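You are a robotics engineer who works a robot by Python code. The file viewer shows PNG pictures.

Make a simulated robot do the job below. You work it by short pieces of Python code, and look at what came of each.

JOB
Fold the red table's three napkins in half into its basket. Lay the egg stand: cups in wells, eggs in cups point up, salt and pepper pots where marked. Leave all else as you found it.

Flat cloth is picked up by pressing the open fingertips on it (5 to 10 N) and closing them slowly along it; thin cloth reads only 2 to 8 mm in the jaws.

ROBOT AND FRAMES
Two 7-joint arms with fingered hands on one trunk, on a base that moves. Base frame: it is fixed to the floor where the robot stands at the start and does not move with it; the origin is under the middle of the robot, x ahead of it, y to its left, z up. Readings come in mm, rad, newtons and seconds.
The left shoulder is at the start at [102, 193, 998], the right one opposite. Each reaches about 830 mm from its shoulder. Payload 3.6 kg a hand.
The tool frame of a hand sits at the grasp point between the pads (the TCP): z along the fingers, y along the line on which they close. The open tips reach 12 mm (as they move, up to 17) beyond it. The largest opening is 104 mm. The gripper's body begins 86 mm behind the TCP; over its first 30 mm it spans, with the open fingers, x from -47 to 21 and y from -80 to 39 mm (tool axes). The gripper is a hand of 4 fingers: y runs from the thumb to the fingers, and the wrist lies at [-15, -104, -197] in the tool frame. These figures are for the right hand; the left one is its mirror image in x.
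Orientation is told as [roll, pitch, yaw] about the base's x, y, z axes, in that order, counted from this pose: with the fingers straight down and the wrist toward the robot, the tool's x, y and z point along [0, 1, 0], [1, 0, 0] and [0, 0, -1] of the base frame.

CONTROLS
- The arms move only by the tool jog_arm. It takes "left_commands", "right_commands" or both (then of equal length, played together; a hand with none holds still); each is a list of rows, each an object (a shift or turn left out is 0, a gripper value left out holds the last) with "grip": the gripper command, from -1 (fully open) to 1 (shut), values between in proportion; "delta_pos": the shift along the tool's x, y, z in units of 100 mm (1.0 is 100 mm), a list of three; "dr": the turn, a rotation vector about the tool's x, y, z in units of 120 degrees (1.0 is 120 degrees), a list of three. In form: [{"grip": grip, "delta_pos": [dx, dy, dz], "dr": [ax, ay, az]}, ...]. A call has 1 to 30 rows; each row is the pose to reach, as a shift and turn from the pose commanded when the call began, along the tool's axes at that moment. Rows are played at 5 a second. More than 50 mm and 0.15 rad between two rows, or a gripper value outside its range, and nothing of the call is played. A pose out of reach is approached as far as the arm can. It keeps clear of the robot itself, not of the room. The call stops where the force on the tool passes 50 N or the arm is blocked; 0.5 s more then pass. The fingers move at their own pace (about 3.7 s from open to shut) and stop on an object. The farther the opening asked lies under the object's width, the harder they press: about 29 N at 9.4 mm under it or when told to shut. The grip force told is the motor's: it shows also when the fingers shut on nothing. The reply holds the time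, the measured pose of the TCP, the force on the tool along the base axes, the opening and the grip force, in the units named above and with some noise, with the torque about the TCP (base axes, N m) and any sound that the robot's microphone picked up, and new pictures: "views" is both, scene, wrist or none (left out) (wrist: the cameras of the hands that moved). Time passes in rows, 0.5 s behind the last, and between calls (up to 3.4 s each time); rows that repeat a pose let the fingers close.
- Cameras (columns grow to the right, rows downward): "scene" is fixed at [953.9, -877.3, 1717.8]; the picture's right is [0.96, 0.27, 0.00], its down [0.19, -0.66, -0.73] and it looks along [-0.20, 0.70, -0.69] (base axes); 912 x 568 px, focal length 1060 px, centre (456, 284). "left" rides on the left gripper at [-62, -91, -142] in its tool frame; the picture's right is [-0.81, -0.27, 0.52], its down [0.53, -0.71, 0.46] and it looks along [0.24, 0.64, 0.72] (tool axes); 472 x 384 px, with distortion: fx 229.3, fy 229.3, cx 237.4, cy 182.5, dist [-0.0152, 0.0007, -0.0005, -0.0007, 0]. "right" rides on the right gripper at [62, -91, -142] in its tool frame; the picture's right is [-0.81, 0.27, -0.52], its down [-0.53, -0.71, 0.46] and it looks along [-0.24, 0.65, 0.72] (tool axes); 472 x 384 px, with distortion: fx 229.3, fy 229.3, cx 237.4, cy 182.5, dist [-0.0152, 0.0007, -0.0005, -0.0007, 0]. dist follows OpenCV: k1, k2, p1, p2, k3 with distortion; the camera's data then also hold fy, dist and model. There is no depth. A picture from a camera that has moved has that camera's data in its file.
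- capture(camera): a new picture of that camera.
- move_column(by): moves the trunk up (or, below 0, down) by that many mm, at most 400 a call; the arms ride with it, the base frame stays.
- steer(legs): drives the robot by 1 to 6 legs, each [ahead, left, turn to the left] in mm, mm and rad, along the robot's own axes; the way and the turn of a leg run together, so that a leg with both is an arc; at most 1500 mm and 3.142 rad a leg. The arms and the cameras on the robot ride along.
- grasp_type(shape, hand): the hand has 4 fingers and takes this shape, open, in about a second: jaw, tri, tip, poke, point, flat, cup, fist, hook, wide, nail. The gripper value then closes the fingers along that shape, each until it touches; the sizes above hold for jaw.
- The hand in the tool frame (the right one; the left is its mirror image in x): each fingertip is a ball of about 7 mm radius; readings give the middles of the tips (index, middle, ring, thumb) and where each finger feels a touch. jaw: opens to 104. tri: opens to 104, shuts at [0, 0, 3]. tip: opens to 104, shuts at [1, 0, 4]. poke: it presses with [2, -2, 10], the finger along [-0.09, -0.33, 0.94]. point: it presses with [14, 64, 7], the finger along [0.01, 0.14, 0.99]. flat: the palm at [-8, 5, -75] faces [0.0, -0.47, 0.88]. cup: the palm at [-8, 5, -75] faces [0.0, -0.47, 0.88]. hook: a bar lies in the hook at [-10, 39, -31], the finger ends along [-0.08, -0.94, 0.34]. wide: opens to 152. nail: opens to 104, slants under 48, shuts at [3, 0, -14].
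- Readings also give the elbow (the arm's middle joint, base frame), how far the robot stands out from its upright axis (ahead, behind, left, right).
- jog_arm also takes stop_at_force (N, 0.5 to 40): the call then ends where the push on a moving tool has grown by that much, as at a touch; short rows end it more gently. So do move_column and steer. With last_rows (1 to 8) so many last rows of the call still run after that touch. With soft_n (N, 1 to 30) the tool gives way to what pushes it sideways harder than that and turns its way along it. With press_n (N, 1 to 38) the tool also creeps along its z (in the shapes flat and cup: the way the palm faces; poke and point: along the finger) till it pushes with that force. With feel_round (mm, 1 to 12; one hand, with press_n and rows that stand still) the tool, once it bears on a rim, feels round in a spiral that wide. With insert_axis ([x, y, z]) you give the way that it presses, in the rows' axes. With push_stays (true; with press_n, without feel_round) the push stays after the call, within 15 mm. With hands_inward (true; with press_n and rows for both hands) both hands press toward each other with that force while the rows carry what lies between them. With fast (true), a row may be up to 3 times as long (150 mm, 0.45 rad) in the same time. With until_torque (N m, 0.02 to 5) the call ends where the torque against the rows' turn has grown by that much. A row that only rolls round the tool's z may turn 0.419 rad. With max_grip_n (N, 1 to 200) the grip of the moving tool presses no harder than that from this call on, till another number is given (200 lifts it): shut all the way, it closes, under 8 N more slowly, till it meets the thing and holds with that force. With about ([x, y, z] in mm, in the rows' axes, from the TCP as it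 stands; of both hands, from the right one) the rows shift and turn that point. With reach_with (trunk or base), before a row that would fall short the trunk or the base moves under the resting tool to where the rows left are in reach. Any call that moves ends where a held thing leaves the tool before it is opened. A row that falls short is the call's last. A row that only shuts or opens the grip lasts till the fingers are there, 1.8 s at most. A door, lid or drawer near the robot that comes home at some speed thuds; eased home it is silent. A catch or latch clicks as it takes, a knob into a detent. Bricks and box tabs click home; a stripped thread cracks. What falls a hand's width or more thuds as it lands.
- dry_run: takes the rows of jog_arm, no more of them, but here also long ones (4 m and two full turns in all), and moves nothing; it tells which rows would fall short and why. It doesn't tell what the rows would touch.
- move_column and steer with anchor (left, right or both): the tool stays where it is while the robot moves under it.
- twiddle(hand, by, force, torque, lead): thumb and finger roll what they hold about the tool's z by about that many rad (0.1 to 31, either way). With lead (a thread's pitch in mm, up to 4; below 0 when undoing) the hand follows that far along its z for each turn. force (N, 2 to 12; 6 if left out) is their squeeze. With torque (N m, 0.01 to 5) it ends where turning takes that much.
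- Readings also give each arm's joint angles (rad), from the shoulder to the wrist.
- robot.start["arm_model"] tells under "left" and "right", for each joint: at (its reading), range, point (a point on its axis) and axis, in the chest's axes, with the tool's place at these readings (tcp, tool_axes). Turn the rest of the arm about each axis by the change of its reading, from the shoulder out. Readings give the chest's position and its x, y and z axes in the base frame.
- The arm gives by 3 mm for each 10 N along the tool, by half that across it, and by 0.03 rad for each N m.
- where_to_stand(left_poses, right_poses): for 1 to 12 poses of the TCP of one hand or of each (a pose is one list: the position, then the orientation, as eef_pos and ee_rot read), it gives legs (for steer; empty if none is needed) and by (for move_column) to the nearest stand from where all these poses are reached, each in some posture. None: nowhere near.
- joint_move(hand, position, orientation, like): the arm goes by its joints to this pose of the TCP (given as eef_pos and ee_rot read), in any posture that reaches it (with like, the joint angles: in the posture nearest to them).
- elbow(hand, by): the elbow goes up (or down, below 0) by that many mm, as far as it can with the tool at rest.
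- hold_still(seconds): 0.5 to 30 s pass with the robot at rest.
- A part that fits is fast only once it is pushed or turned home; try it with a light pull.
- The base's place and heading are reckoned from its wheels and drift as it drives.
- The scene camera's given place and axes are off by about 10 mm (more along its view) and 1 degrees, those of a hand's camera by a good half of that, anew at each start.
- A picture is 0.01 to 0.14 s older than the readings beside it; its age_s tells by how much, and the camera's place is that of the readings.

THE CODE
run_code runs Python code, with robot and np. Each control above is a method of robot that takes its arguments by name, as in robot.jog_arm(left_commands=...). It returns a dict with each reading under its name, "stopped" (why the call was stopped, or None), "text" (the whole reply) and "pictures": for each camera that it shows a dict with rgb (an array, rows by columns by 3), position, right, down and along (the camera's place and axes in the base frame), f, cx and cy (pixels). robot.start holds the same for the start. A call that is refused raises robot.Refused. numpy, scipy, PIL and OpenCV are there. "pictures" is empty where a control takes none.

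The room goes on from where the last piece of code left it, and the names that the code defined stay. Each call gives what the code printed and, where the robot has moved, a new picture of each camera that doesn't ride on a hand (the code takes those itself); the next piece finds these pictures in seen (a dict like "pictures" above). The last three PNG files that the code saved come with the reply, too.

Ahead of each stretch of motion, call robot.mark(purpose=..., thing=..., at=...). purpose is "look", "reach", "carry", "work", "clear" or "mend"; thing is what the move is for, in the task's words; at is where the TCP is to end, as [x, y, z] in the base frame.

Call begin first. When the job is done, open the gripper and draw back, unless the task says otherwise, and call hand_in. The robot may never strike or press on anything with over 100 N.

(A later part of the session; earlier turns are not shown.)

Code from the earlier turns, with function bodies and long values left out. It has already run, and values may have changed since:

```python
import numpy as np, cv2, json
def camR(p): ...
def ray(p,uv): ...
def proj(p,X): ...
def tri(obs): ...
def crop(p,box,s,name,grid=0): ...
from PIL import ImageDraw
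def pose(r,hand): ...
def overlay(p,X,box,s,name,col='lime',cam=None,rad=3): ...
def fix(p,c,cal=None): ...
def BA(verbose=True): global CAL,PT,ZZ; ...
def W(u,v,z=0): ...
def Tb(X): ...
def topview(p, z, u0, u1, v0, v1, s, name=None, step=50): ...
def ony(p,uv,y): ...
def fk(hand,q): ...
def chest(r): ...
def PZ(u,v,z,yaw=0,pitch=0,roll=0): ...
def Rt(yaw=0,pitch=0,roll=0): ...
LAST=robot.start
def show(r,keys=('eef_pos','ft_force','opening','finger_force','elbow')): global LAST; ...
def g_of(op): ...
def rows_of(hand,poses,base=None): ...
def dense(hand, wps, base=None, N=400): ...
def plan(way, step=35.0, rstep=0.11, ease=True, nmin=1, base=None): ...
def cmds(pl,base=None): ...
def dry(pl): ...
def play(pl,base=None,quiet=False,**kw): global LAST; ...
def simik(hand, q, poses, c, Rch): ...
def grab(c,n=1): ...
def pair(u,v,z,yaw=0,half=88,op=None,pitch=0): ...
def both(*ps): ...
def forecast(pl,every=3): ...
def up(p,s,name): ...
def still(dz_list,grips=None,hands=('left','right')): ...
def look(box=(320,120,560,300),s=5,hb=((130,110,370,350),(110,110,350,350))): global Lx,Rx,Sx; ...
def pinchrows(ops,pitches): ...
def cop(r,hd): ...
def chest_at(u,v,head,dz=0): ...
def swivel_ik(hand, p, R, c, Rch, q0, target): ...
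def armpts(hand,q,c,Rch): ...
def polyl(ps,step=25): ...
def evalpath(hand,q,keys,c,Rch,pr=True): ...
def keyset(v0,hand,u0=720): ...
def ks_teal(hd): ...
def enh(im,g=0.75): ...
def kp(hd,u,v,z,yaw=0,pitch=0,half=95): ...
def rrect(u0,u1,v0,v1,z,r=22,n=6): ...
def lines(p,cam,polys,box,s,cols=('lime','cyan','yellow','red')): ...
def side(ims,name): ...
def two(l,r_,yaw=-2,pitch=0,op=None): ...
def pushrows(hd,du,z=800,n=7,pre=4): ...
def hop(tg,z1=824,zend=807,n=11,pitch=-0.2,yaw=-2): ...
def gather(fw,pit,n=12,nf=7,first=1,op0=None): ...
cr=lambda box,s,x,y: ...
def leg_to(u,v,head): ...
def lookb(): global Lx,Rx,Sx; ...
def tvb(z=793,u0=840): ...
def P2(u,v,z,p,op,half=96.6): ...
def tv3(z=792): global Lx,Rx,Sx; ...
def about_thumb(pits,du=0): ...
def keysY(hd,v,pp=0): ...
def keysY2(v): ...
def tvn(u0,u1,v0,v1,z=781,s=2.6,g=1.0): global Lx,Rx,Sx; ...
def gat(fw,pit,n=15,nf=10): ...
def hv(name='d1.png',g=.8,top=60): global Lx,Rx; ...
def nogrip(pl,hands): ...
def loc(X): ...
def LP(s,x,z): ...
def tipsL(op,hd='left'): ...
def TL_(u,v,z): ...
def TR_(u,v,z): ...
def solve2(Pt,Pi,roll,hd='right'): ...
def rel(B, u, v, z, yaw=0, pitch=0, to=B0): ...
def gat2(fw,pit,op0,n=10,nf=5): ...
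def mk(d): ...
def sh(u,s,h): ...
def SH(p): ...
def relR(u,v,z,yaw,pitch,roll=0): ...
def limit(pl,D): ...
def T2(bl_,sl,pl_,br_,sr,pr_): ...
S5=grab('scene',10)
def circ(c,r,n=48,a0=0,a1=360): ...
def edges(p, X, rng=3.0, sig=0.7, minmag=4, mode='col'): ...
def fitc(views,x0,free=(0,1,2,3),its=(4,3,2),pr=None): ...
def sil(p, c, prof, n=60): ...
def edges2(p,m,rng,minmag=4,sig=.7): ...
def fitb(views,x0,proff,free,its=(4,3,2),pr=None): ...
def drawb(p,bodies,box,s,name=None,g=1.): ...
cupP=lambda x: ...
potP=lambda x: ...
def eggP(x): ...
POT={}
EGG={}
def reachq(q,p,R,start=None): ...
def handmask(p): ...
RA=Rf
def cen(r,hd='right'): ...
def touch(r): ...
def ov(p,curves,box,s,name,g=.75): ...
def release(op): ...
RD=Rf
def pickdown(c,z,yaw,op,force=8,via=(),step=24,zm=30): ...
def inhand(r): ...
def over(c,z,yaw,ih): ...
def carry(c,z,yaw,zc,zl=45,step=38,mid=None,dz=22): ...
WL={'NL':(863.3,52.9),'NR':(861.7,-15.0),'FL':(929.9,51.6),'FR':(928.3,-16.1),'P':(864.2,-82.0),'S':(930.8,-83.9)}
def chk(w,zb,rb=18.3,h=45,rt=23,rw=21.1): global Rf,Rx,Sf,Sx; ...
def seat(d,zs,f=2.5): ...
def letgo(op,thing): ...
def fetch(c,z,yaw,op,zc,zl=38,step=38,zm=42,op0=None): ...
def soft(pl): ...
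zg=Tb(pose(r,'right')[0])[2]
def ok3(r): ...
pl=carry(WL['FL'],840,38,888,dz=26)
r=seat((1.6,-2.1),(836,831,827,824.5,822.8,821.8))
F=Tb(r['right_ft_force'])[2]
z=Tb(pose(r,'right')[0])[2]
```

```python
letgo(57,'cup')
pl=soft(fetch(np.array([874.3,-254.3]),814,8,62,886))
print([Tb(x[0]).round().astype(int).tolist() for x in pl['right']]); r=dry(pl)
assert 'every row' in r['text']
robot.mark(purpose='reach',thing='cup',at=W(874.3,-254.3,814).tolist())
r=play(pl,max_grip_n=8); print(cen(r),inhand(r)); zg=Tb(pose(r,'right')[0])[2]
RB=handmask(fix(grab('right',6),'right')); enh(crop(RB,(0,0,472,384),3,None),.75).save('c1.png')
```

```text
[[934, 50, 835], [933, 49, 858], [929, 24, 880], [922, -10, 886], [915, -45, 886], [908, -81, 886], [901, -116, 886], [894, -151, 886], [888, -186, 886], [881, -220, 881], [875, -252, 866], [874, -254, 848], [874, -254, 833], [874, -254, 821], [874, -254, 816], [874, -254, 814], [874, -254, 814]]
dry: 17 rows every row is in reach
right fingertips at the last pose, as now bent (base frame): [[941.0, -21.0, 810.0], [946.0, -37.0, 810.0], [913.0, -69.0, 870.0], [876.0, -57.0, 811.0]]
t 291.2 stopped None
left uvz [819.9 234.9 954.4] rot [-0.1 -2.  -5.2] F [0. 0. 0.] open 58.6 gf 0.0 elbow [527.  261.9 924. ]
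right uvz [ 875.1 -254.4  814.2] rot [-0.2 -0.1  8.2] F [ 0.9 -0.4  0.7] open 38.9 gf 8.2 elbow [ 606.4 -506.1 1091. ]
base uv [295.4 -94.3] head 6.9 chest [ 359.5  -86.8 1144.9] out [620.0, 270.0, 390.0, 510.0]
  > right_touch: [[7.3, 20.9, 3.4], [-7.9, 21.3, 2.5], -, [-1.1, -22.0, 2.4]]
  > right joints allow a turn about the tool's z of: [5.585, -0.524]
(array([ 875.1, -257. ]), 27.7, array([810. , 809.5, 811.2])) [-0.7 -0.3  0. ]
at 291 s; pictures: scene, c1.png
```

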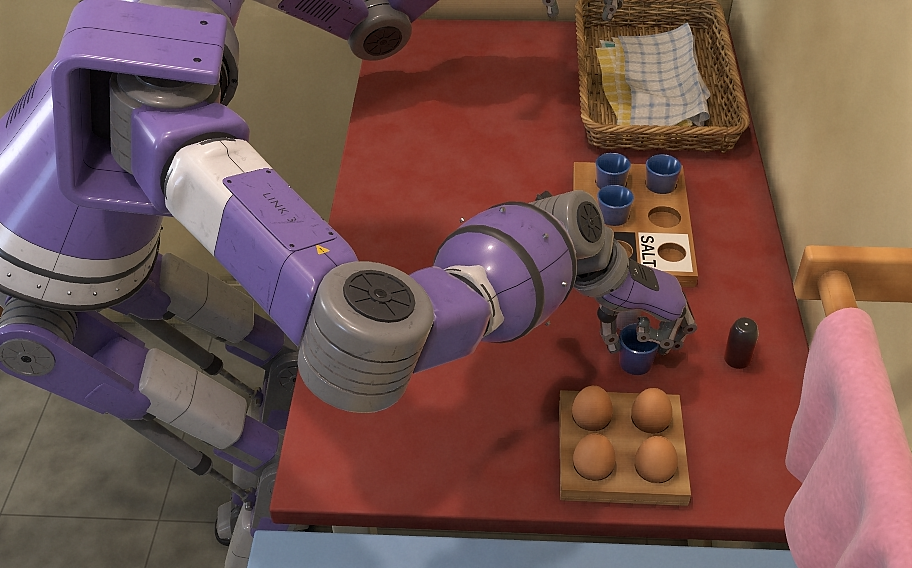

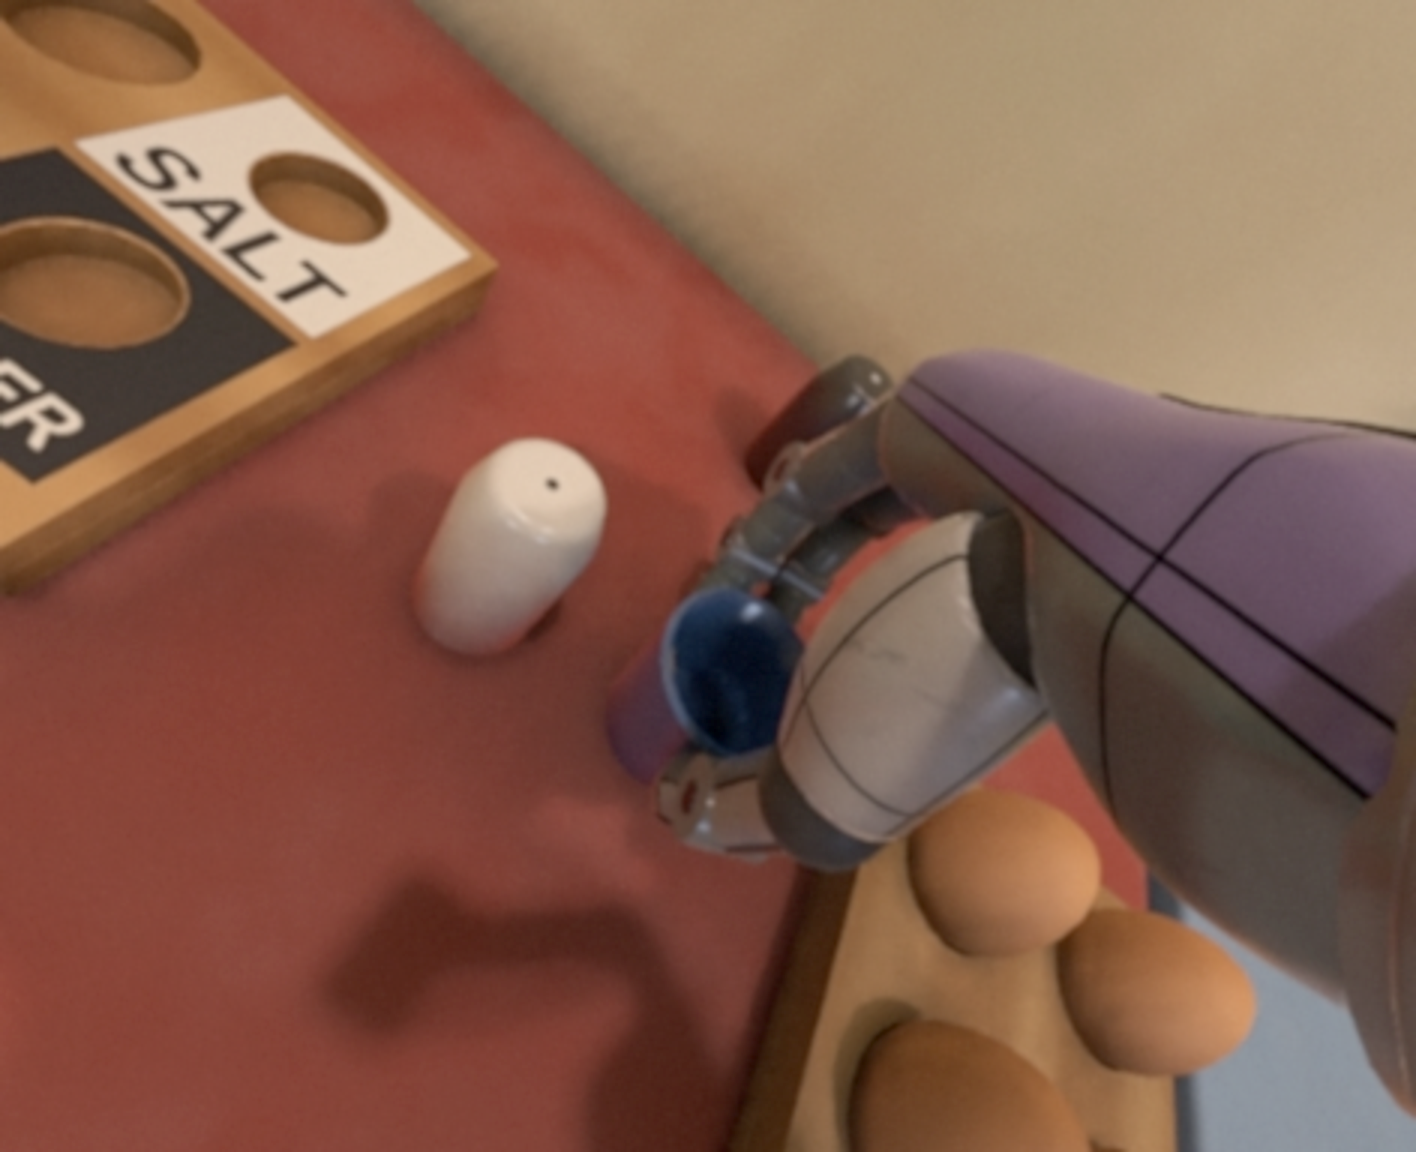

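```python
robot.mark(purpose='carry',thing='cup',at=W(*WL['FR'],824).tolist())
P,Rg=over(WL['FR'],840,36,inhand(LAST)); b=Tb(P)
pl=nogrip(plan({'right':[(W(879,-253,858),Rt(9,0),None),(W(905,-215,890),Rt(16,0),None),(W(b[0]-3,-75,888),Rt(32,0),None),(W(b[0],b[1]-4,866),Rg,None),(P,Rg,None)]},step=36,rstep=.12),('right',))
print([Tb(x[0]).round().astype(int).tolist() for x in pl['right']])
r=dry(pl)
if 'every row' in r['text']:
    r=play(pl); chk(WL['FR'],Tb(pose(r,'right')[0])[2]-(zg-780))
```

```text
[[876, -254, 833], [882, -250, 867], [899, -227, 887], [910, -195, 890], [916, -161, 890], [921, -126, 889], [924, -91, 888], [926, -57, 885], [928, -25, 872], [928, -16, 850], [928, -15, 840]]
dry: 11 rows every row is in reach
right fingertips at the last pose, as now bent (base frame): [[915.0, 227.0, 836.0], [930.0, 216.0, 836.0], [921.0, 180.0, 901.0], [888.0, 181.0, 837.0]]
t 294.0 stopped None
left uvz [819.9 234.9 954.5] rot [ 0.  -2.  -5.2] F [-0.1  0.2 -0.3] open 58.6 gf 0.1 elbow [527.  261.9 924. ]
right uvz [928.1 -15.5 839.9] rot [-0.   0.1 35.7] F [ 0.9 -0.7 -0.4] open 38.1 gf 8.0 elbow [ 704.1 -331.1 1091. ]
base uv [295.4 -94.3] head 6.9 chest [ 359.6  -86.7 1144.2] out [700.0, 270.0, 390.0, 350.0]
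  > right_touch: [[6.5, 20.2, 2.9], [-8.2, 20.4, 3.1], -, [-1.5, -22.9, 2.3]]
  > right joints allow a turn about the tool's z of: [1.745, -0.175]
thing at [927.  -15.3] well (928.3, -16.1)
at 294 s; pictures: scene, c1.png
```

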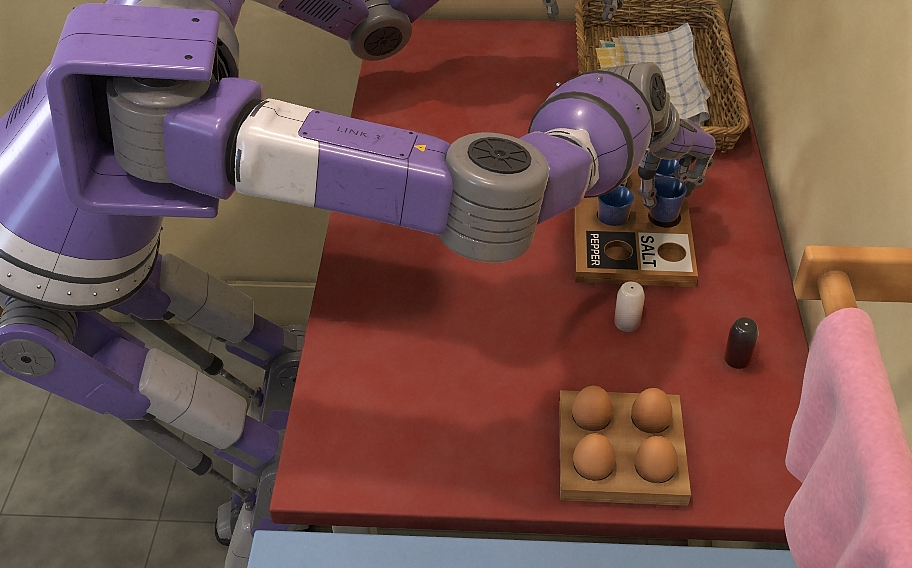

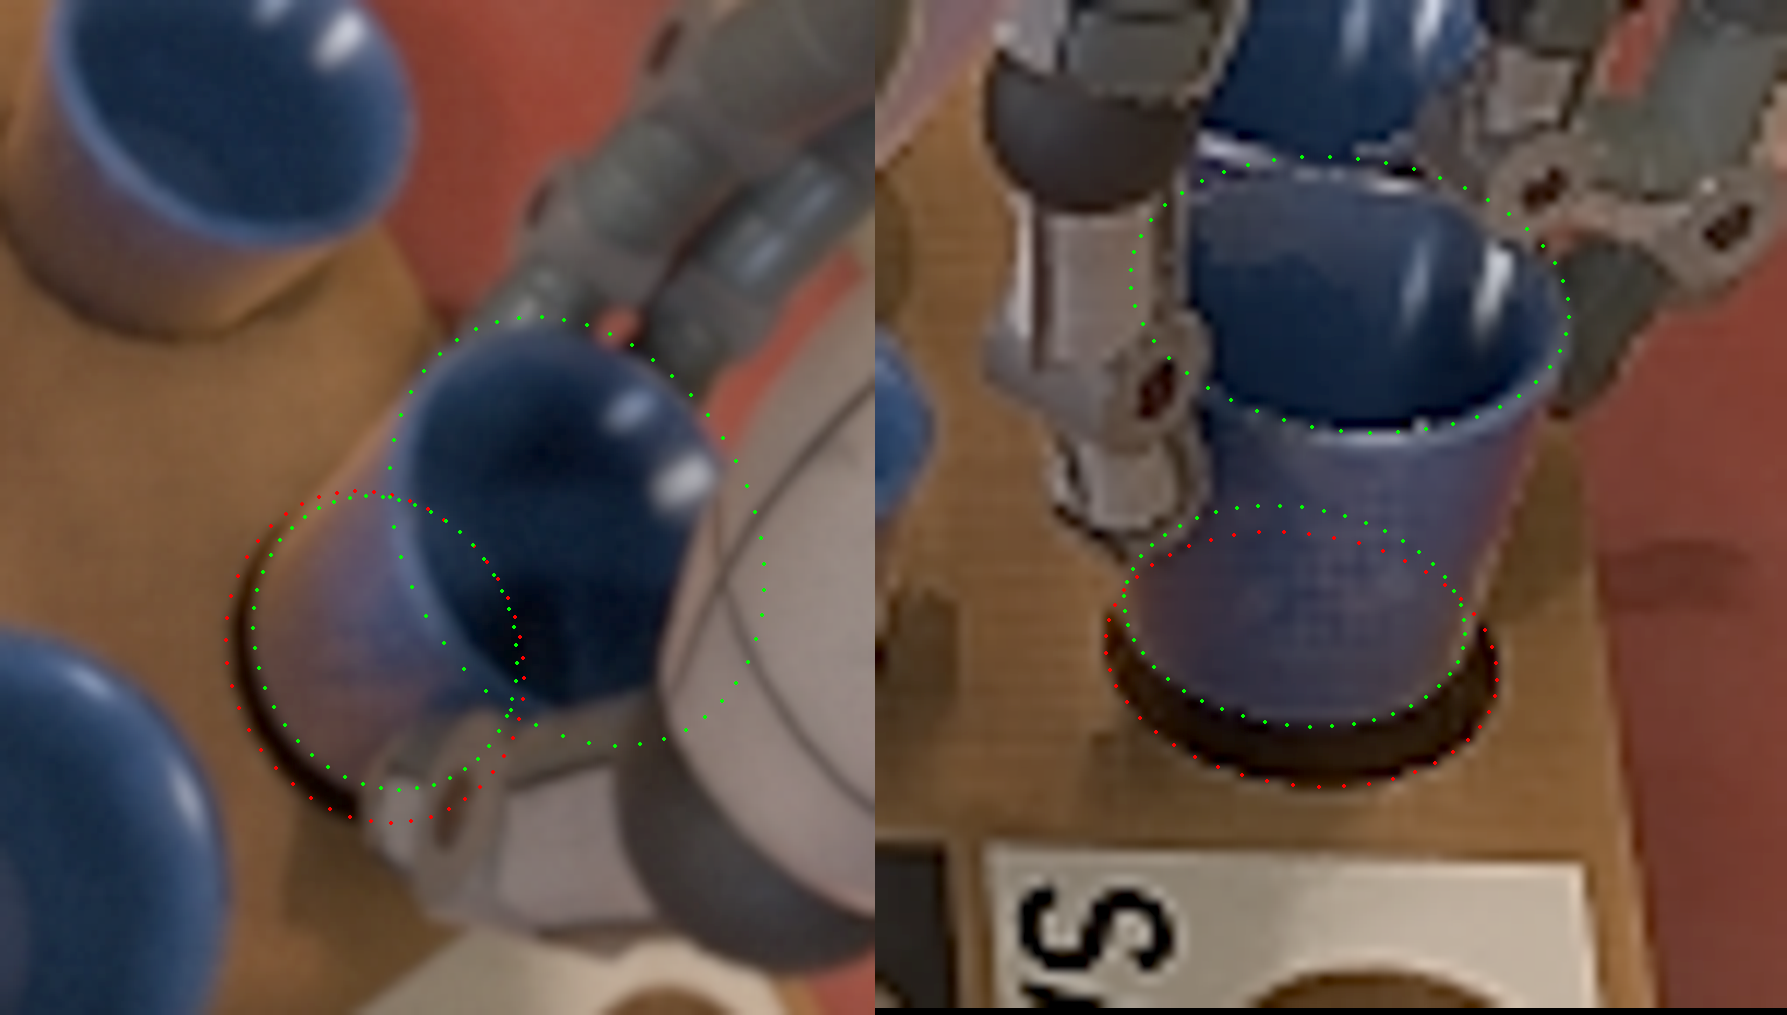

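```python
r=seat((1.2,-.8),(836,831,827,825,823.3,822.2))
F=Tb(r['right_ft_force'])[2]; z=Tb(pose(r,'right')[0])[2]
assert z<826,(z,F)
letgo(57,'cup')
def shiftcam(p,d):
    q=dict(p); q['position']=np.array(p['position'])+W(*d); return q
Se=shiftcam(fix(S5,'scene'),(-0.6,-6.8,-0.5))
RBc=dict(RB); RAc=dict(RA); RAc['chroma']=False
Bd=[];EG={}
for n,vs in(('FL',[Se,RBc,RAc]),('NL',[Se,RAc]),('FR',[Se,RBc]),('NR',[Se,RAc])):
    x=EGG[n].copy(); x[:2]+=[-.6,-3]; x[2]=811
    EG[n]=y=fitb(vs,x,eggP,(0,1,2,3,4),its=(5,3,2),pr=n); Bd.append((y[:2],eggP(y)))
side([drawb(RBc,Bd,(270,240,440,384),6,None,.8),drawb(RAc,Bd,(320,240,472,384),6,None,.8)],'c1.png')
drawb(Se,Bd,(550,375,700,505),8,'c2.png');
```

```text
t 295.5 stopped None
left uvz [819.8 235.  954.4] rot [ 0.  -2.  -5.2] F [-0.1  0.2 -0.2] open 58.6 gf 0.0 elbow [527.  261.9 924. ]
right uvz [930.  -15.8 823.7] rot [ 0.   0.  35.7] F [ 0.3 -0.7  1.8] open 38.3 gf 7.9 elbow [ 703.5 -328.9 1083. ]
base uv [295.4 -94.3] head 6.9 chest [ 359.5  -86.8 1144.3] out [700.0, 270.0, 390.0, 350.0]
  > right_touch: [[7.4, 20.6, 3.2], [-7.5, 19.5, 2.7], -, [-1.0, -22.6, 2.1]]
  > right joints allow a turn about the tool's z of: [1.745, -0.175]
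FL [ 881.2 -351.6  809.1   21.7   32.8   24. ] med res 0.46 n 154
NL [ 817.  -351.3  808.6   21.5   33.6   24. ] med res 0.32 n 90
FR [ 880.  -415.5  808.6   21.6   33.5   24. ] med res 0.36 n 107
NR [ 816.3 -416.6  811.7   22.    28.8   24. ] med res 0.47 n 103
at 297 s; pictures: scene, c1.png, c2.png
```

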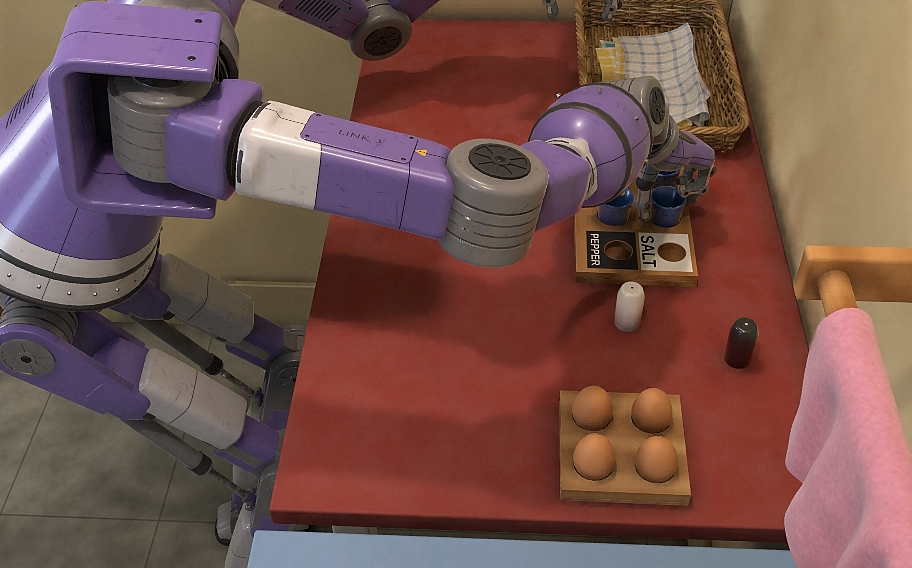

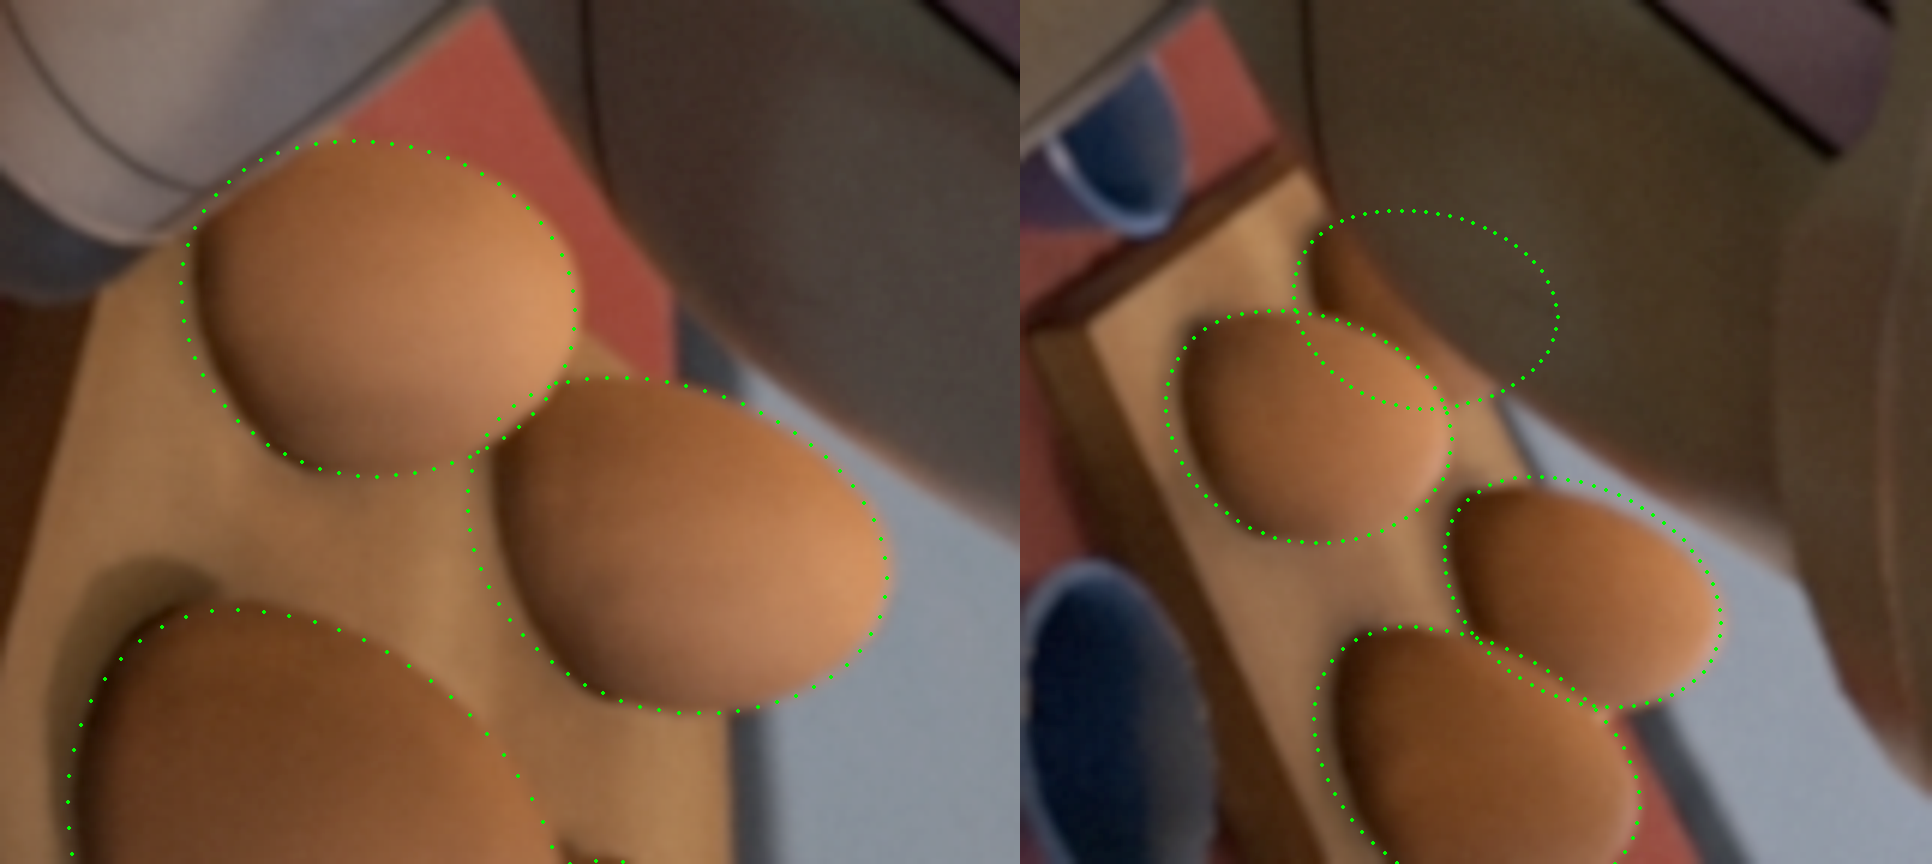

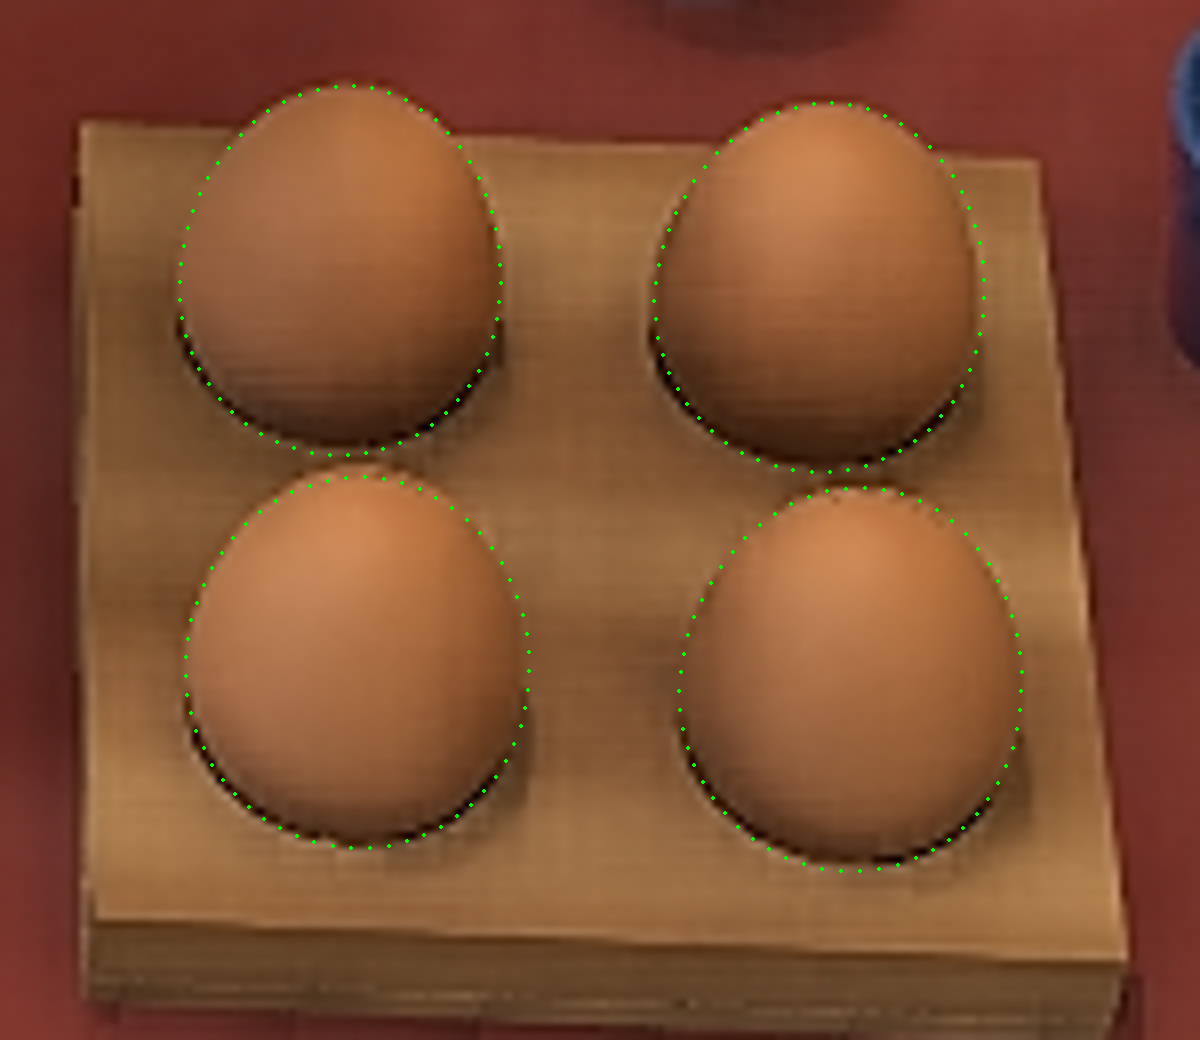

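```python
for a,b in[((280,945),(1037,160)),((983,992),(1128,962))]:
    X,e=tri([(RD,cr((0,100),4,*a)),(Se,cr((550,375),8,*b))]); print('tray corner',Tb(X).round(1),np.round(e,1))
X,e=tri([(RA,cr((320,240),6,1090-1020,325)),(Se,cr((550,375),8,1037,160))]); print('tray corner',Tb(X).round(1),np.round(e,1))
x=POT['salt'].copy(); x[:2]+=[0,-6]
Sp_=shiftcam(fix(S5,'scene'),(1,-5.8,-0.5))
SALT=fitb([RBc,Sp_],x,potP,(0,1,3,4,5,6),pr='salt'); drawb(RBc,[(SALT[:2],potP(SALT))],(120,130,220,230),8,'c1.png',.9)
print(fitc([RBc],[930.8,-83.9,800.3,17.7],free=(0,1,3),pr='S well'),fitc([RBc],[864.2,-82,800.3,18.6],free=(0,1,3),pr='P well'))
# inner rim of a cup, seen from above
print(fitc([dict(RD,chroma=False)],[953,-327.3,825,23.3],free=(0,1,3),its=(2,1.5),pr='cup rim'))
ov(RD,[(circ([953,-327.2,825],23.6),'lime'),(circ([953,-327.2,825],20.5),'red')],(55,225,160,320),10,'c2.png',.9);
```

```text
tray corner [ 915.2 -317.8  799.9] [0.1 0.1]
tray corner [ 913.1 -449.8  800.9] [0.3 0.3]
tray corner [ 915.6 -318.1  800.2] [0.5 0.5]
salt [ 869.  -191.7  780.    60.4   14.9   16.6   12.2] med res 0.28 n 113
S well [932.5 -84.4 800.3  17.7] med res 0.11 n 48
P well [865.4 -82.  800.3  18.9] med res 0.09 n 35
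[932.5 -84.4 800.3  17.7] [865.4 -82.  800.3  18.9]
cup rim [ 953.5 -327.4  825.    23.4] med res 0.11 n 45
[ 953.5 -327.4  825.    23.4]
at 297 s; pictures: c1.png, c2.png
```

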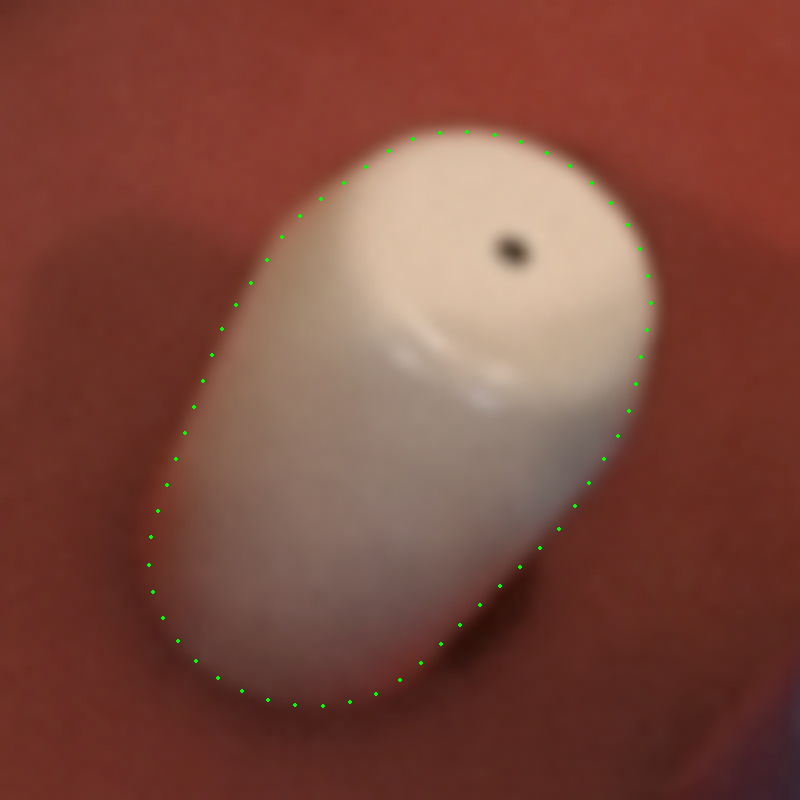

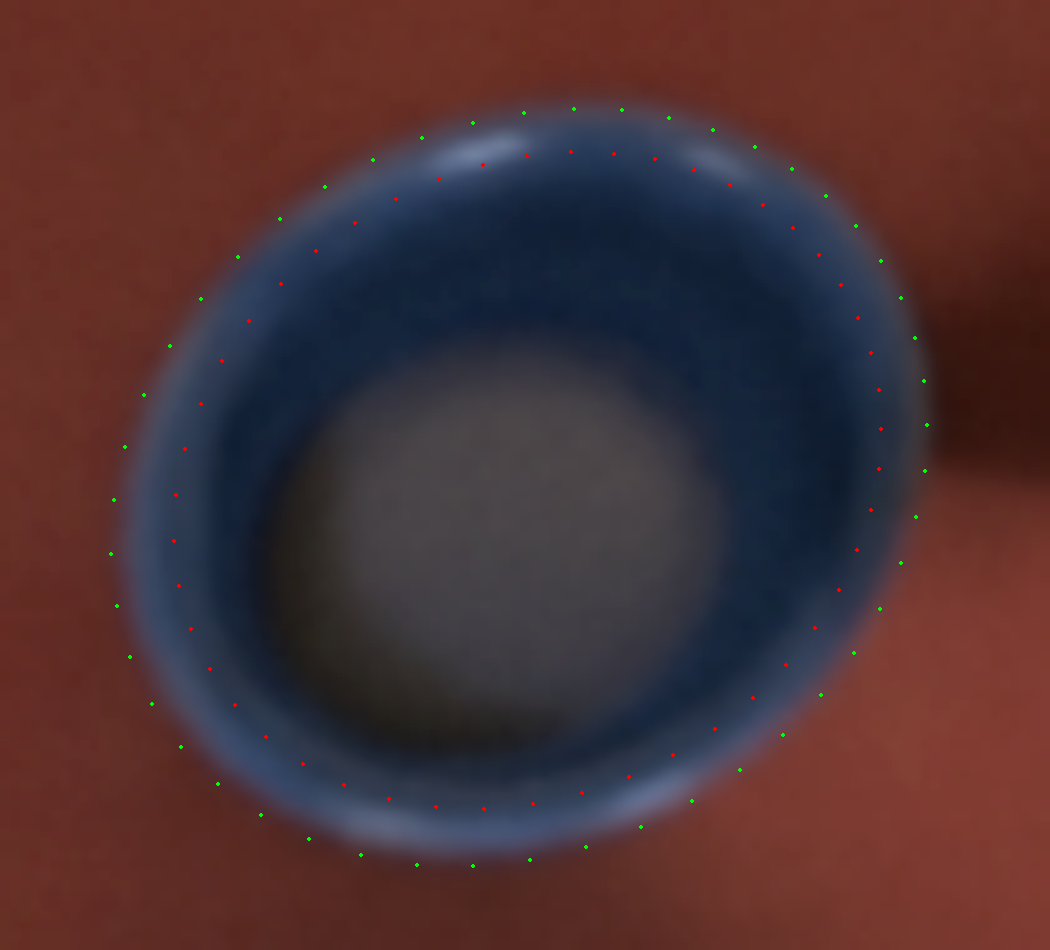

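```python
Sh=shiftcam(fix(S5,'scene'),(3.2,-4.3,-.7))
def rayT(px,p,yaw):
    o,d=ray(Sh,px); R=Rt(yaw,0); return R.T@(o-W(*p)),R.T@d
def triT(rs):
    A=np.zeros((3,3));b=np.zeros(3)
    for o,d in rs: M=np.eye(3)-np.outer(d,d);A+=M;b+=M@o
    X=np.linalg.solve(A,b); return X.round(1),[round(float(np.linalg.norm(np.cross(X-o,d))),1) for o,d in rs]
m=proj(fix(S5,'scene'),W(*WL['FL'],815))[0].astype(int); bx=(m[0]-38,m[1]-48)
for n,a,b in[('ring DIP',(340,268),(1555-875,185)),('ring PIP',(463,355),(1725-875,213)),('thumb IP',(200,310),(1167-875,390))]:
    print(n,triT([rayT(cr((560,100),7,*a),(864.9,54.8,844.9),-10.2),rayT(cr(bx,12,*b),(931.5,53,838.5),38)]))
for n,a,x in[('mid PIP',(660,325),-19),('mid DIP',(582,428),-17)]:
    o,d=rayT(cr((560,100),7,*a),(864.9,54.8,844.9),-10.2); print(n,(o+d*(x-o[0])/d[0]).round(1))
```

```text
ring DIP (array([-32.2,  -9.4, -50.5]), [0.7, 0.7])
ring PIP (array([-35.6,  14.8, -37.7]), [1.1, 1.1])
thumb IP (array([ -6.5, -35.8, -18.3]), [1.2, 1.2])
mid PIP [-19.   48.6 -36.5]
mid DIP [-17.   37.3  -9.3]
at 297 s; pictures: none, as the robot has not moved
```

```python
EP={'FL':(880.7,-351.8),'NL':(817.2,-351.3),'FR':(880,-415.3),'NR':(816.5,-414.8)}
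pl=soft(fetch(np.array(EP['FL'])+[.8,-.6],814.3,-35,60,890,zm=54))
print([Tb(x[0]).round().astype(int).tolist() for x in pl['right']]); r=dry(pl)
assert 'every row' in r['text']
robot.mark(purpose='reach',thing='egg',at=W(*EP['FL'],814).tolist())
r=play(pl,max_grip_n=6); print(cen(r),inhand(r)); zg=Tb(pose(r,'right')[0])[2]
Rx=grab('right',6); Rf=handmask(fix(Rx,'right')); x=np.array([*EP['FL'],809,21.6,33.3,24])
drawb(Rf,[(x[:2],eggP(x))],(150,130,330,330),5,'c1.png',.75);
```

```text
[[930, -16, 835], [930, -17, 857], [927, -36, 880], [923, -59, 889], [920, -85, 890], [916, -110, 890], [913, -135, 890], [909, -161, 890], [905, -188, 890], [901, -216, 890], [896, -248, 890], [892, -282, 890], [887, -317, 887], [882, -350, 878], [881, -352, 860], [881, -352, 839], [881, -352, 821], [881, -352, 816], [881, -352, 814], [881, -352, 814]]
dry: 20 rows every row is in reach
right fingertips at the last pose, as now bent (base frame): [[977.0, -141.0, 810.0], [971.0, -157.0, 810.0], [926.0, -158.0, 870.0], [908.0, -124.0, 811.0]]
t 302.8 stopped None
left uvz [819.8 235.  954.4] rot [ 0.  -2.  -5.2] F [ 0.5  0.1 -0.2] open 58.6 gf 0.1 elbow [526.  262.1 924. ]
right uvz [ 883.  -352.4  814.3] rot [  0.3   0.  -34.9] F [ 1.1 -0.6  0.8] open 35.1 gf 5.8 elbow [ 603.2 -510.4 1099. ]
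base uv [295.4 -94.3] head 6.9 chest [ 359.4  -86.8 1145.2] out [620.0, 270.0, 390.0, 520.0]
  > right_touch: [[7.1, 19.5, 5.2], [-7.2, 18.0, 4.0], -, [1.1, -22.0, 4.3]]
  > right joints allow a turn about the tool's z of: [2.443, -1.047]
(array([ 882.7, -349.5]), 26.7, array([810. , 810.1, 811.5])) [ 2.  -1.9  0. ]
at 303 s; pictures: scene, c1.png
```

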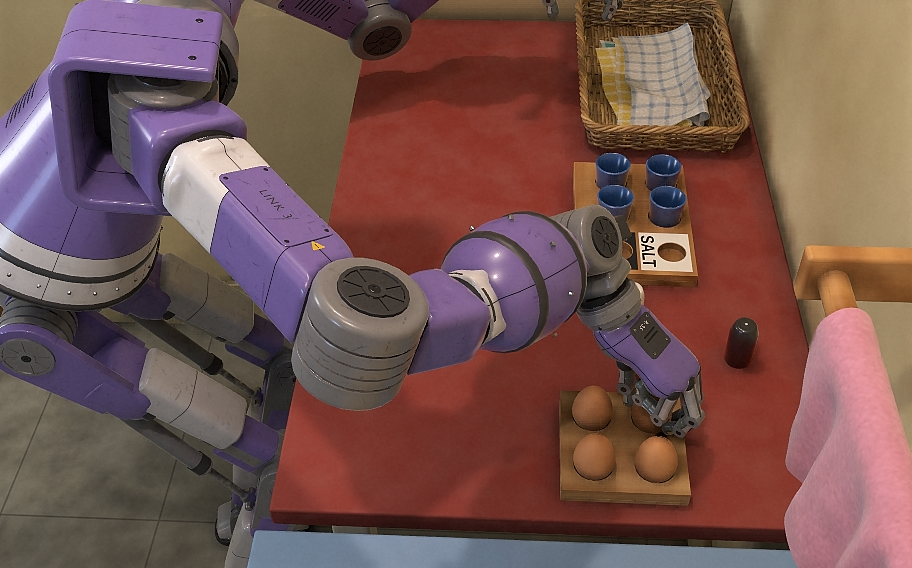

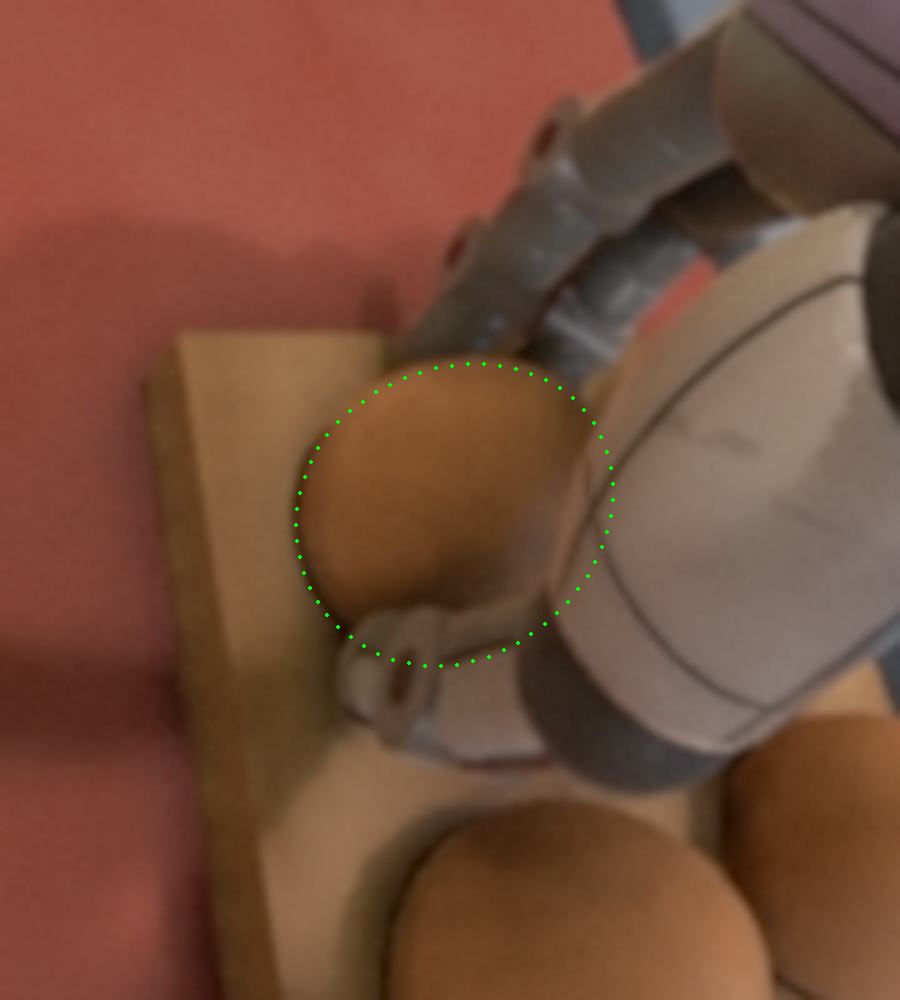

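```python
Sx=grab('scene',8); Sf=fix(Sx,'scene'); CP={}
def offs(w): return np.array([3.2+.0087*(w[1]-53),-4.3-.0087*(w[0]-863)])
cur=[]
for n in('NL','FL','FR','NR'):
    w=np.array(WL[n]); x=fitc([Sf],[*(w-offs(w)),835,22.3],free=(0,1),its=(2,1.5),pr=n); CP[n]=x[:2]+offs(w); cur.append((circ(x[:3],22.3),'lime')); print('   ',CP[n].round(1),w)
ov(Sf,cur,(585,140,700,240),10,'c1.png',.9);
```

```text
NL [859.3  56.8 835.   22.3] med res 0.36 n 48
    [862.5  52.5] [863.3  52.9]
FL [927.1  55.5 835.   22.3] med res 0.19 n 43
    [930.3  50.6] [929.9  51.6]
FR [926.1 -10.5 835.   22.3] med res 0.31 n 45
    [928.7 -15.3] [928.3 -16.1]
NR [859.3 -11.2 835.   22.3] med res 0.23 n 46
    [861.9 -15.5] [861.7 -15. ]
at 303 s; pictures: c1.png
```

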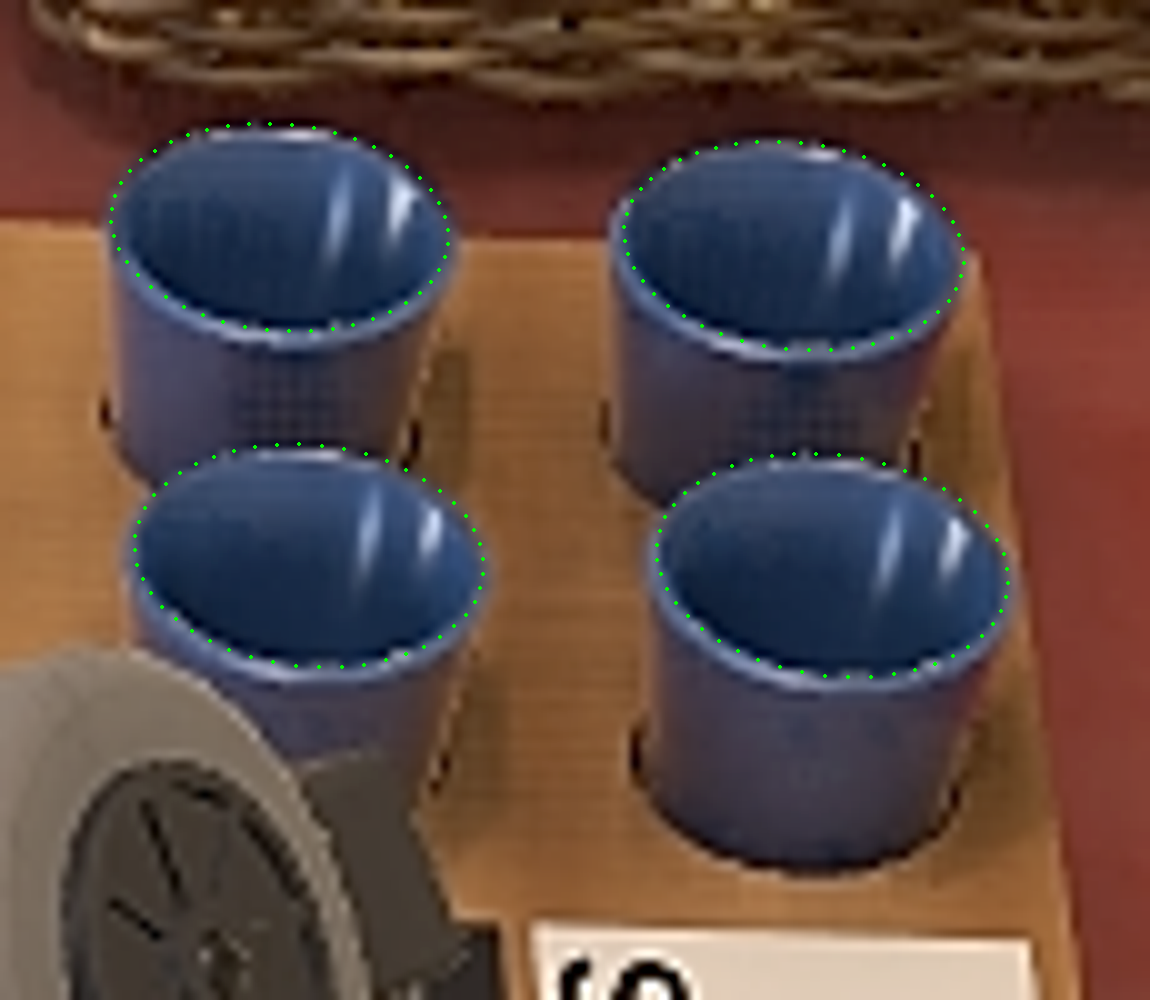

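```python
CP={n:(np.array(WL[n])+CP[n])/2 for n in CP}
_inhand=inhand
def inhand(r):
    v=_inhand(r); v[0]*=.6; return v
robot.mark(purpose='carry',thing='egg',at=W(*CP['NL'],849).tolist())
pl=carry(CP['NL'],863,-8,893,zl=48,step=34,dz=17)
pl=soft(pl)
print([Tb(x[0]).round().astype(int).tolist() for x in pl['right']])
r=dry(pl)
def chke(w):
    global Rx,Sx,Rf,Sf
    Rx=grab('right',6);Sx=grab('scene',6); Rf=handmask(fix(Rx,'right')); Sf=fix(Sx,'scene'); w=np.array(w)
    p,R=pose(LAST,'right'); cc=Tb(p+R@inhand(LAST))[:2]; ze=Tb(p)[2]-(zg-809); print('egg at',cc.round(1),round(ze,1),'cup',w.round(1))
    def one(P,c_,w_,dz,box,s):
        im=drawb(P,[(c_,eggP([0,0,ze+dz,21.6,33.3,24]))],box,s,None,.75); d=ImageDraw.Draw(im)
        for u,v in proj(P,circ([*w_,834.6+dz],23.2)):
            x,y=(u-box[0]+.5)*s,(v-box[1]+.5)*s; d.ellipse([x-1.5,y-1.5,x+1.5,y+1.5],fill='red')
        return im
    m=proj(Sf,W(*w,850))[0].astype(int)
    side([one(Rf,cc,w,0,(165,150,290,295),7),one(Sf,cc-offs(w),w-offs(w),.7,(m[0]-38,m[1]-48,m[0]+38,m[1]+36),12)],'c1.png')
if 'every row' in r['text']:
    r=play(pl); chke(CP['NL'])
```

```text
[[883, -352, 821], [883, -352, 832], [883, -349, 865], [882, -324, 885], [880, -292, 893], [879, -260, 893], [877, -227, 893], [876, -194, 893], [874, -161, 893], [873, -129, 893], [871, -96, 893], [870, -63, 893], [868, -31, 893], [867, 2, 893], [865, 34, 887], [865, 50, 873], [865, 51, 863]]
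dry: 17 rows every row is in reach
right fingertips at the last pose, as now bent (base frame): [[851.0, 262.0, 857.0], [851.0, 245.0, 857.0], [823.0, 226.0, 922.0], [800.0, 248.0, 858.0]]
t 307.2 stopped None
left uvz [819.9 234.9 954.3] rot [-0.1 -2.  -5.2] F [ 0.3  0.1 -0.2] open 58.6 gf 0.1 elbow [527.  261.9 924. ]
right uvz [863.5  50.4 861.8] rot [ 0.   0.3 -7.8] F [ 1.1 -0.5 -0.3] open 34.3 gf 6.2 elbow [ 707.1 -233.1 1098. ]
base uv [295.4 -94.3] head 6.9 chest [ 359.5  -86.8 1145. ] out [630.0, 270.0, 390.0, 260.0]
  > right_touch: [[6.7, 18.3, 4.7], [-6.5, 18.6, 3.9], -, [1.9, -21.9, 4.3]]
  > right joints allow a turn about the tool's z of: [1.047, -1.222]
egg at [861.8  52.2] 856.5 cup [862.9  52.7]
at 307 s; pictures: scene, c1.png
```

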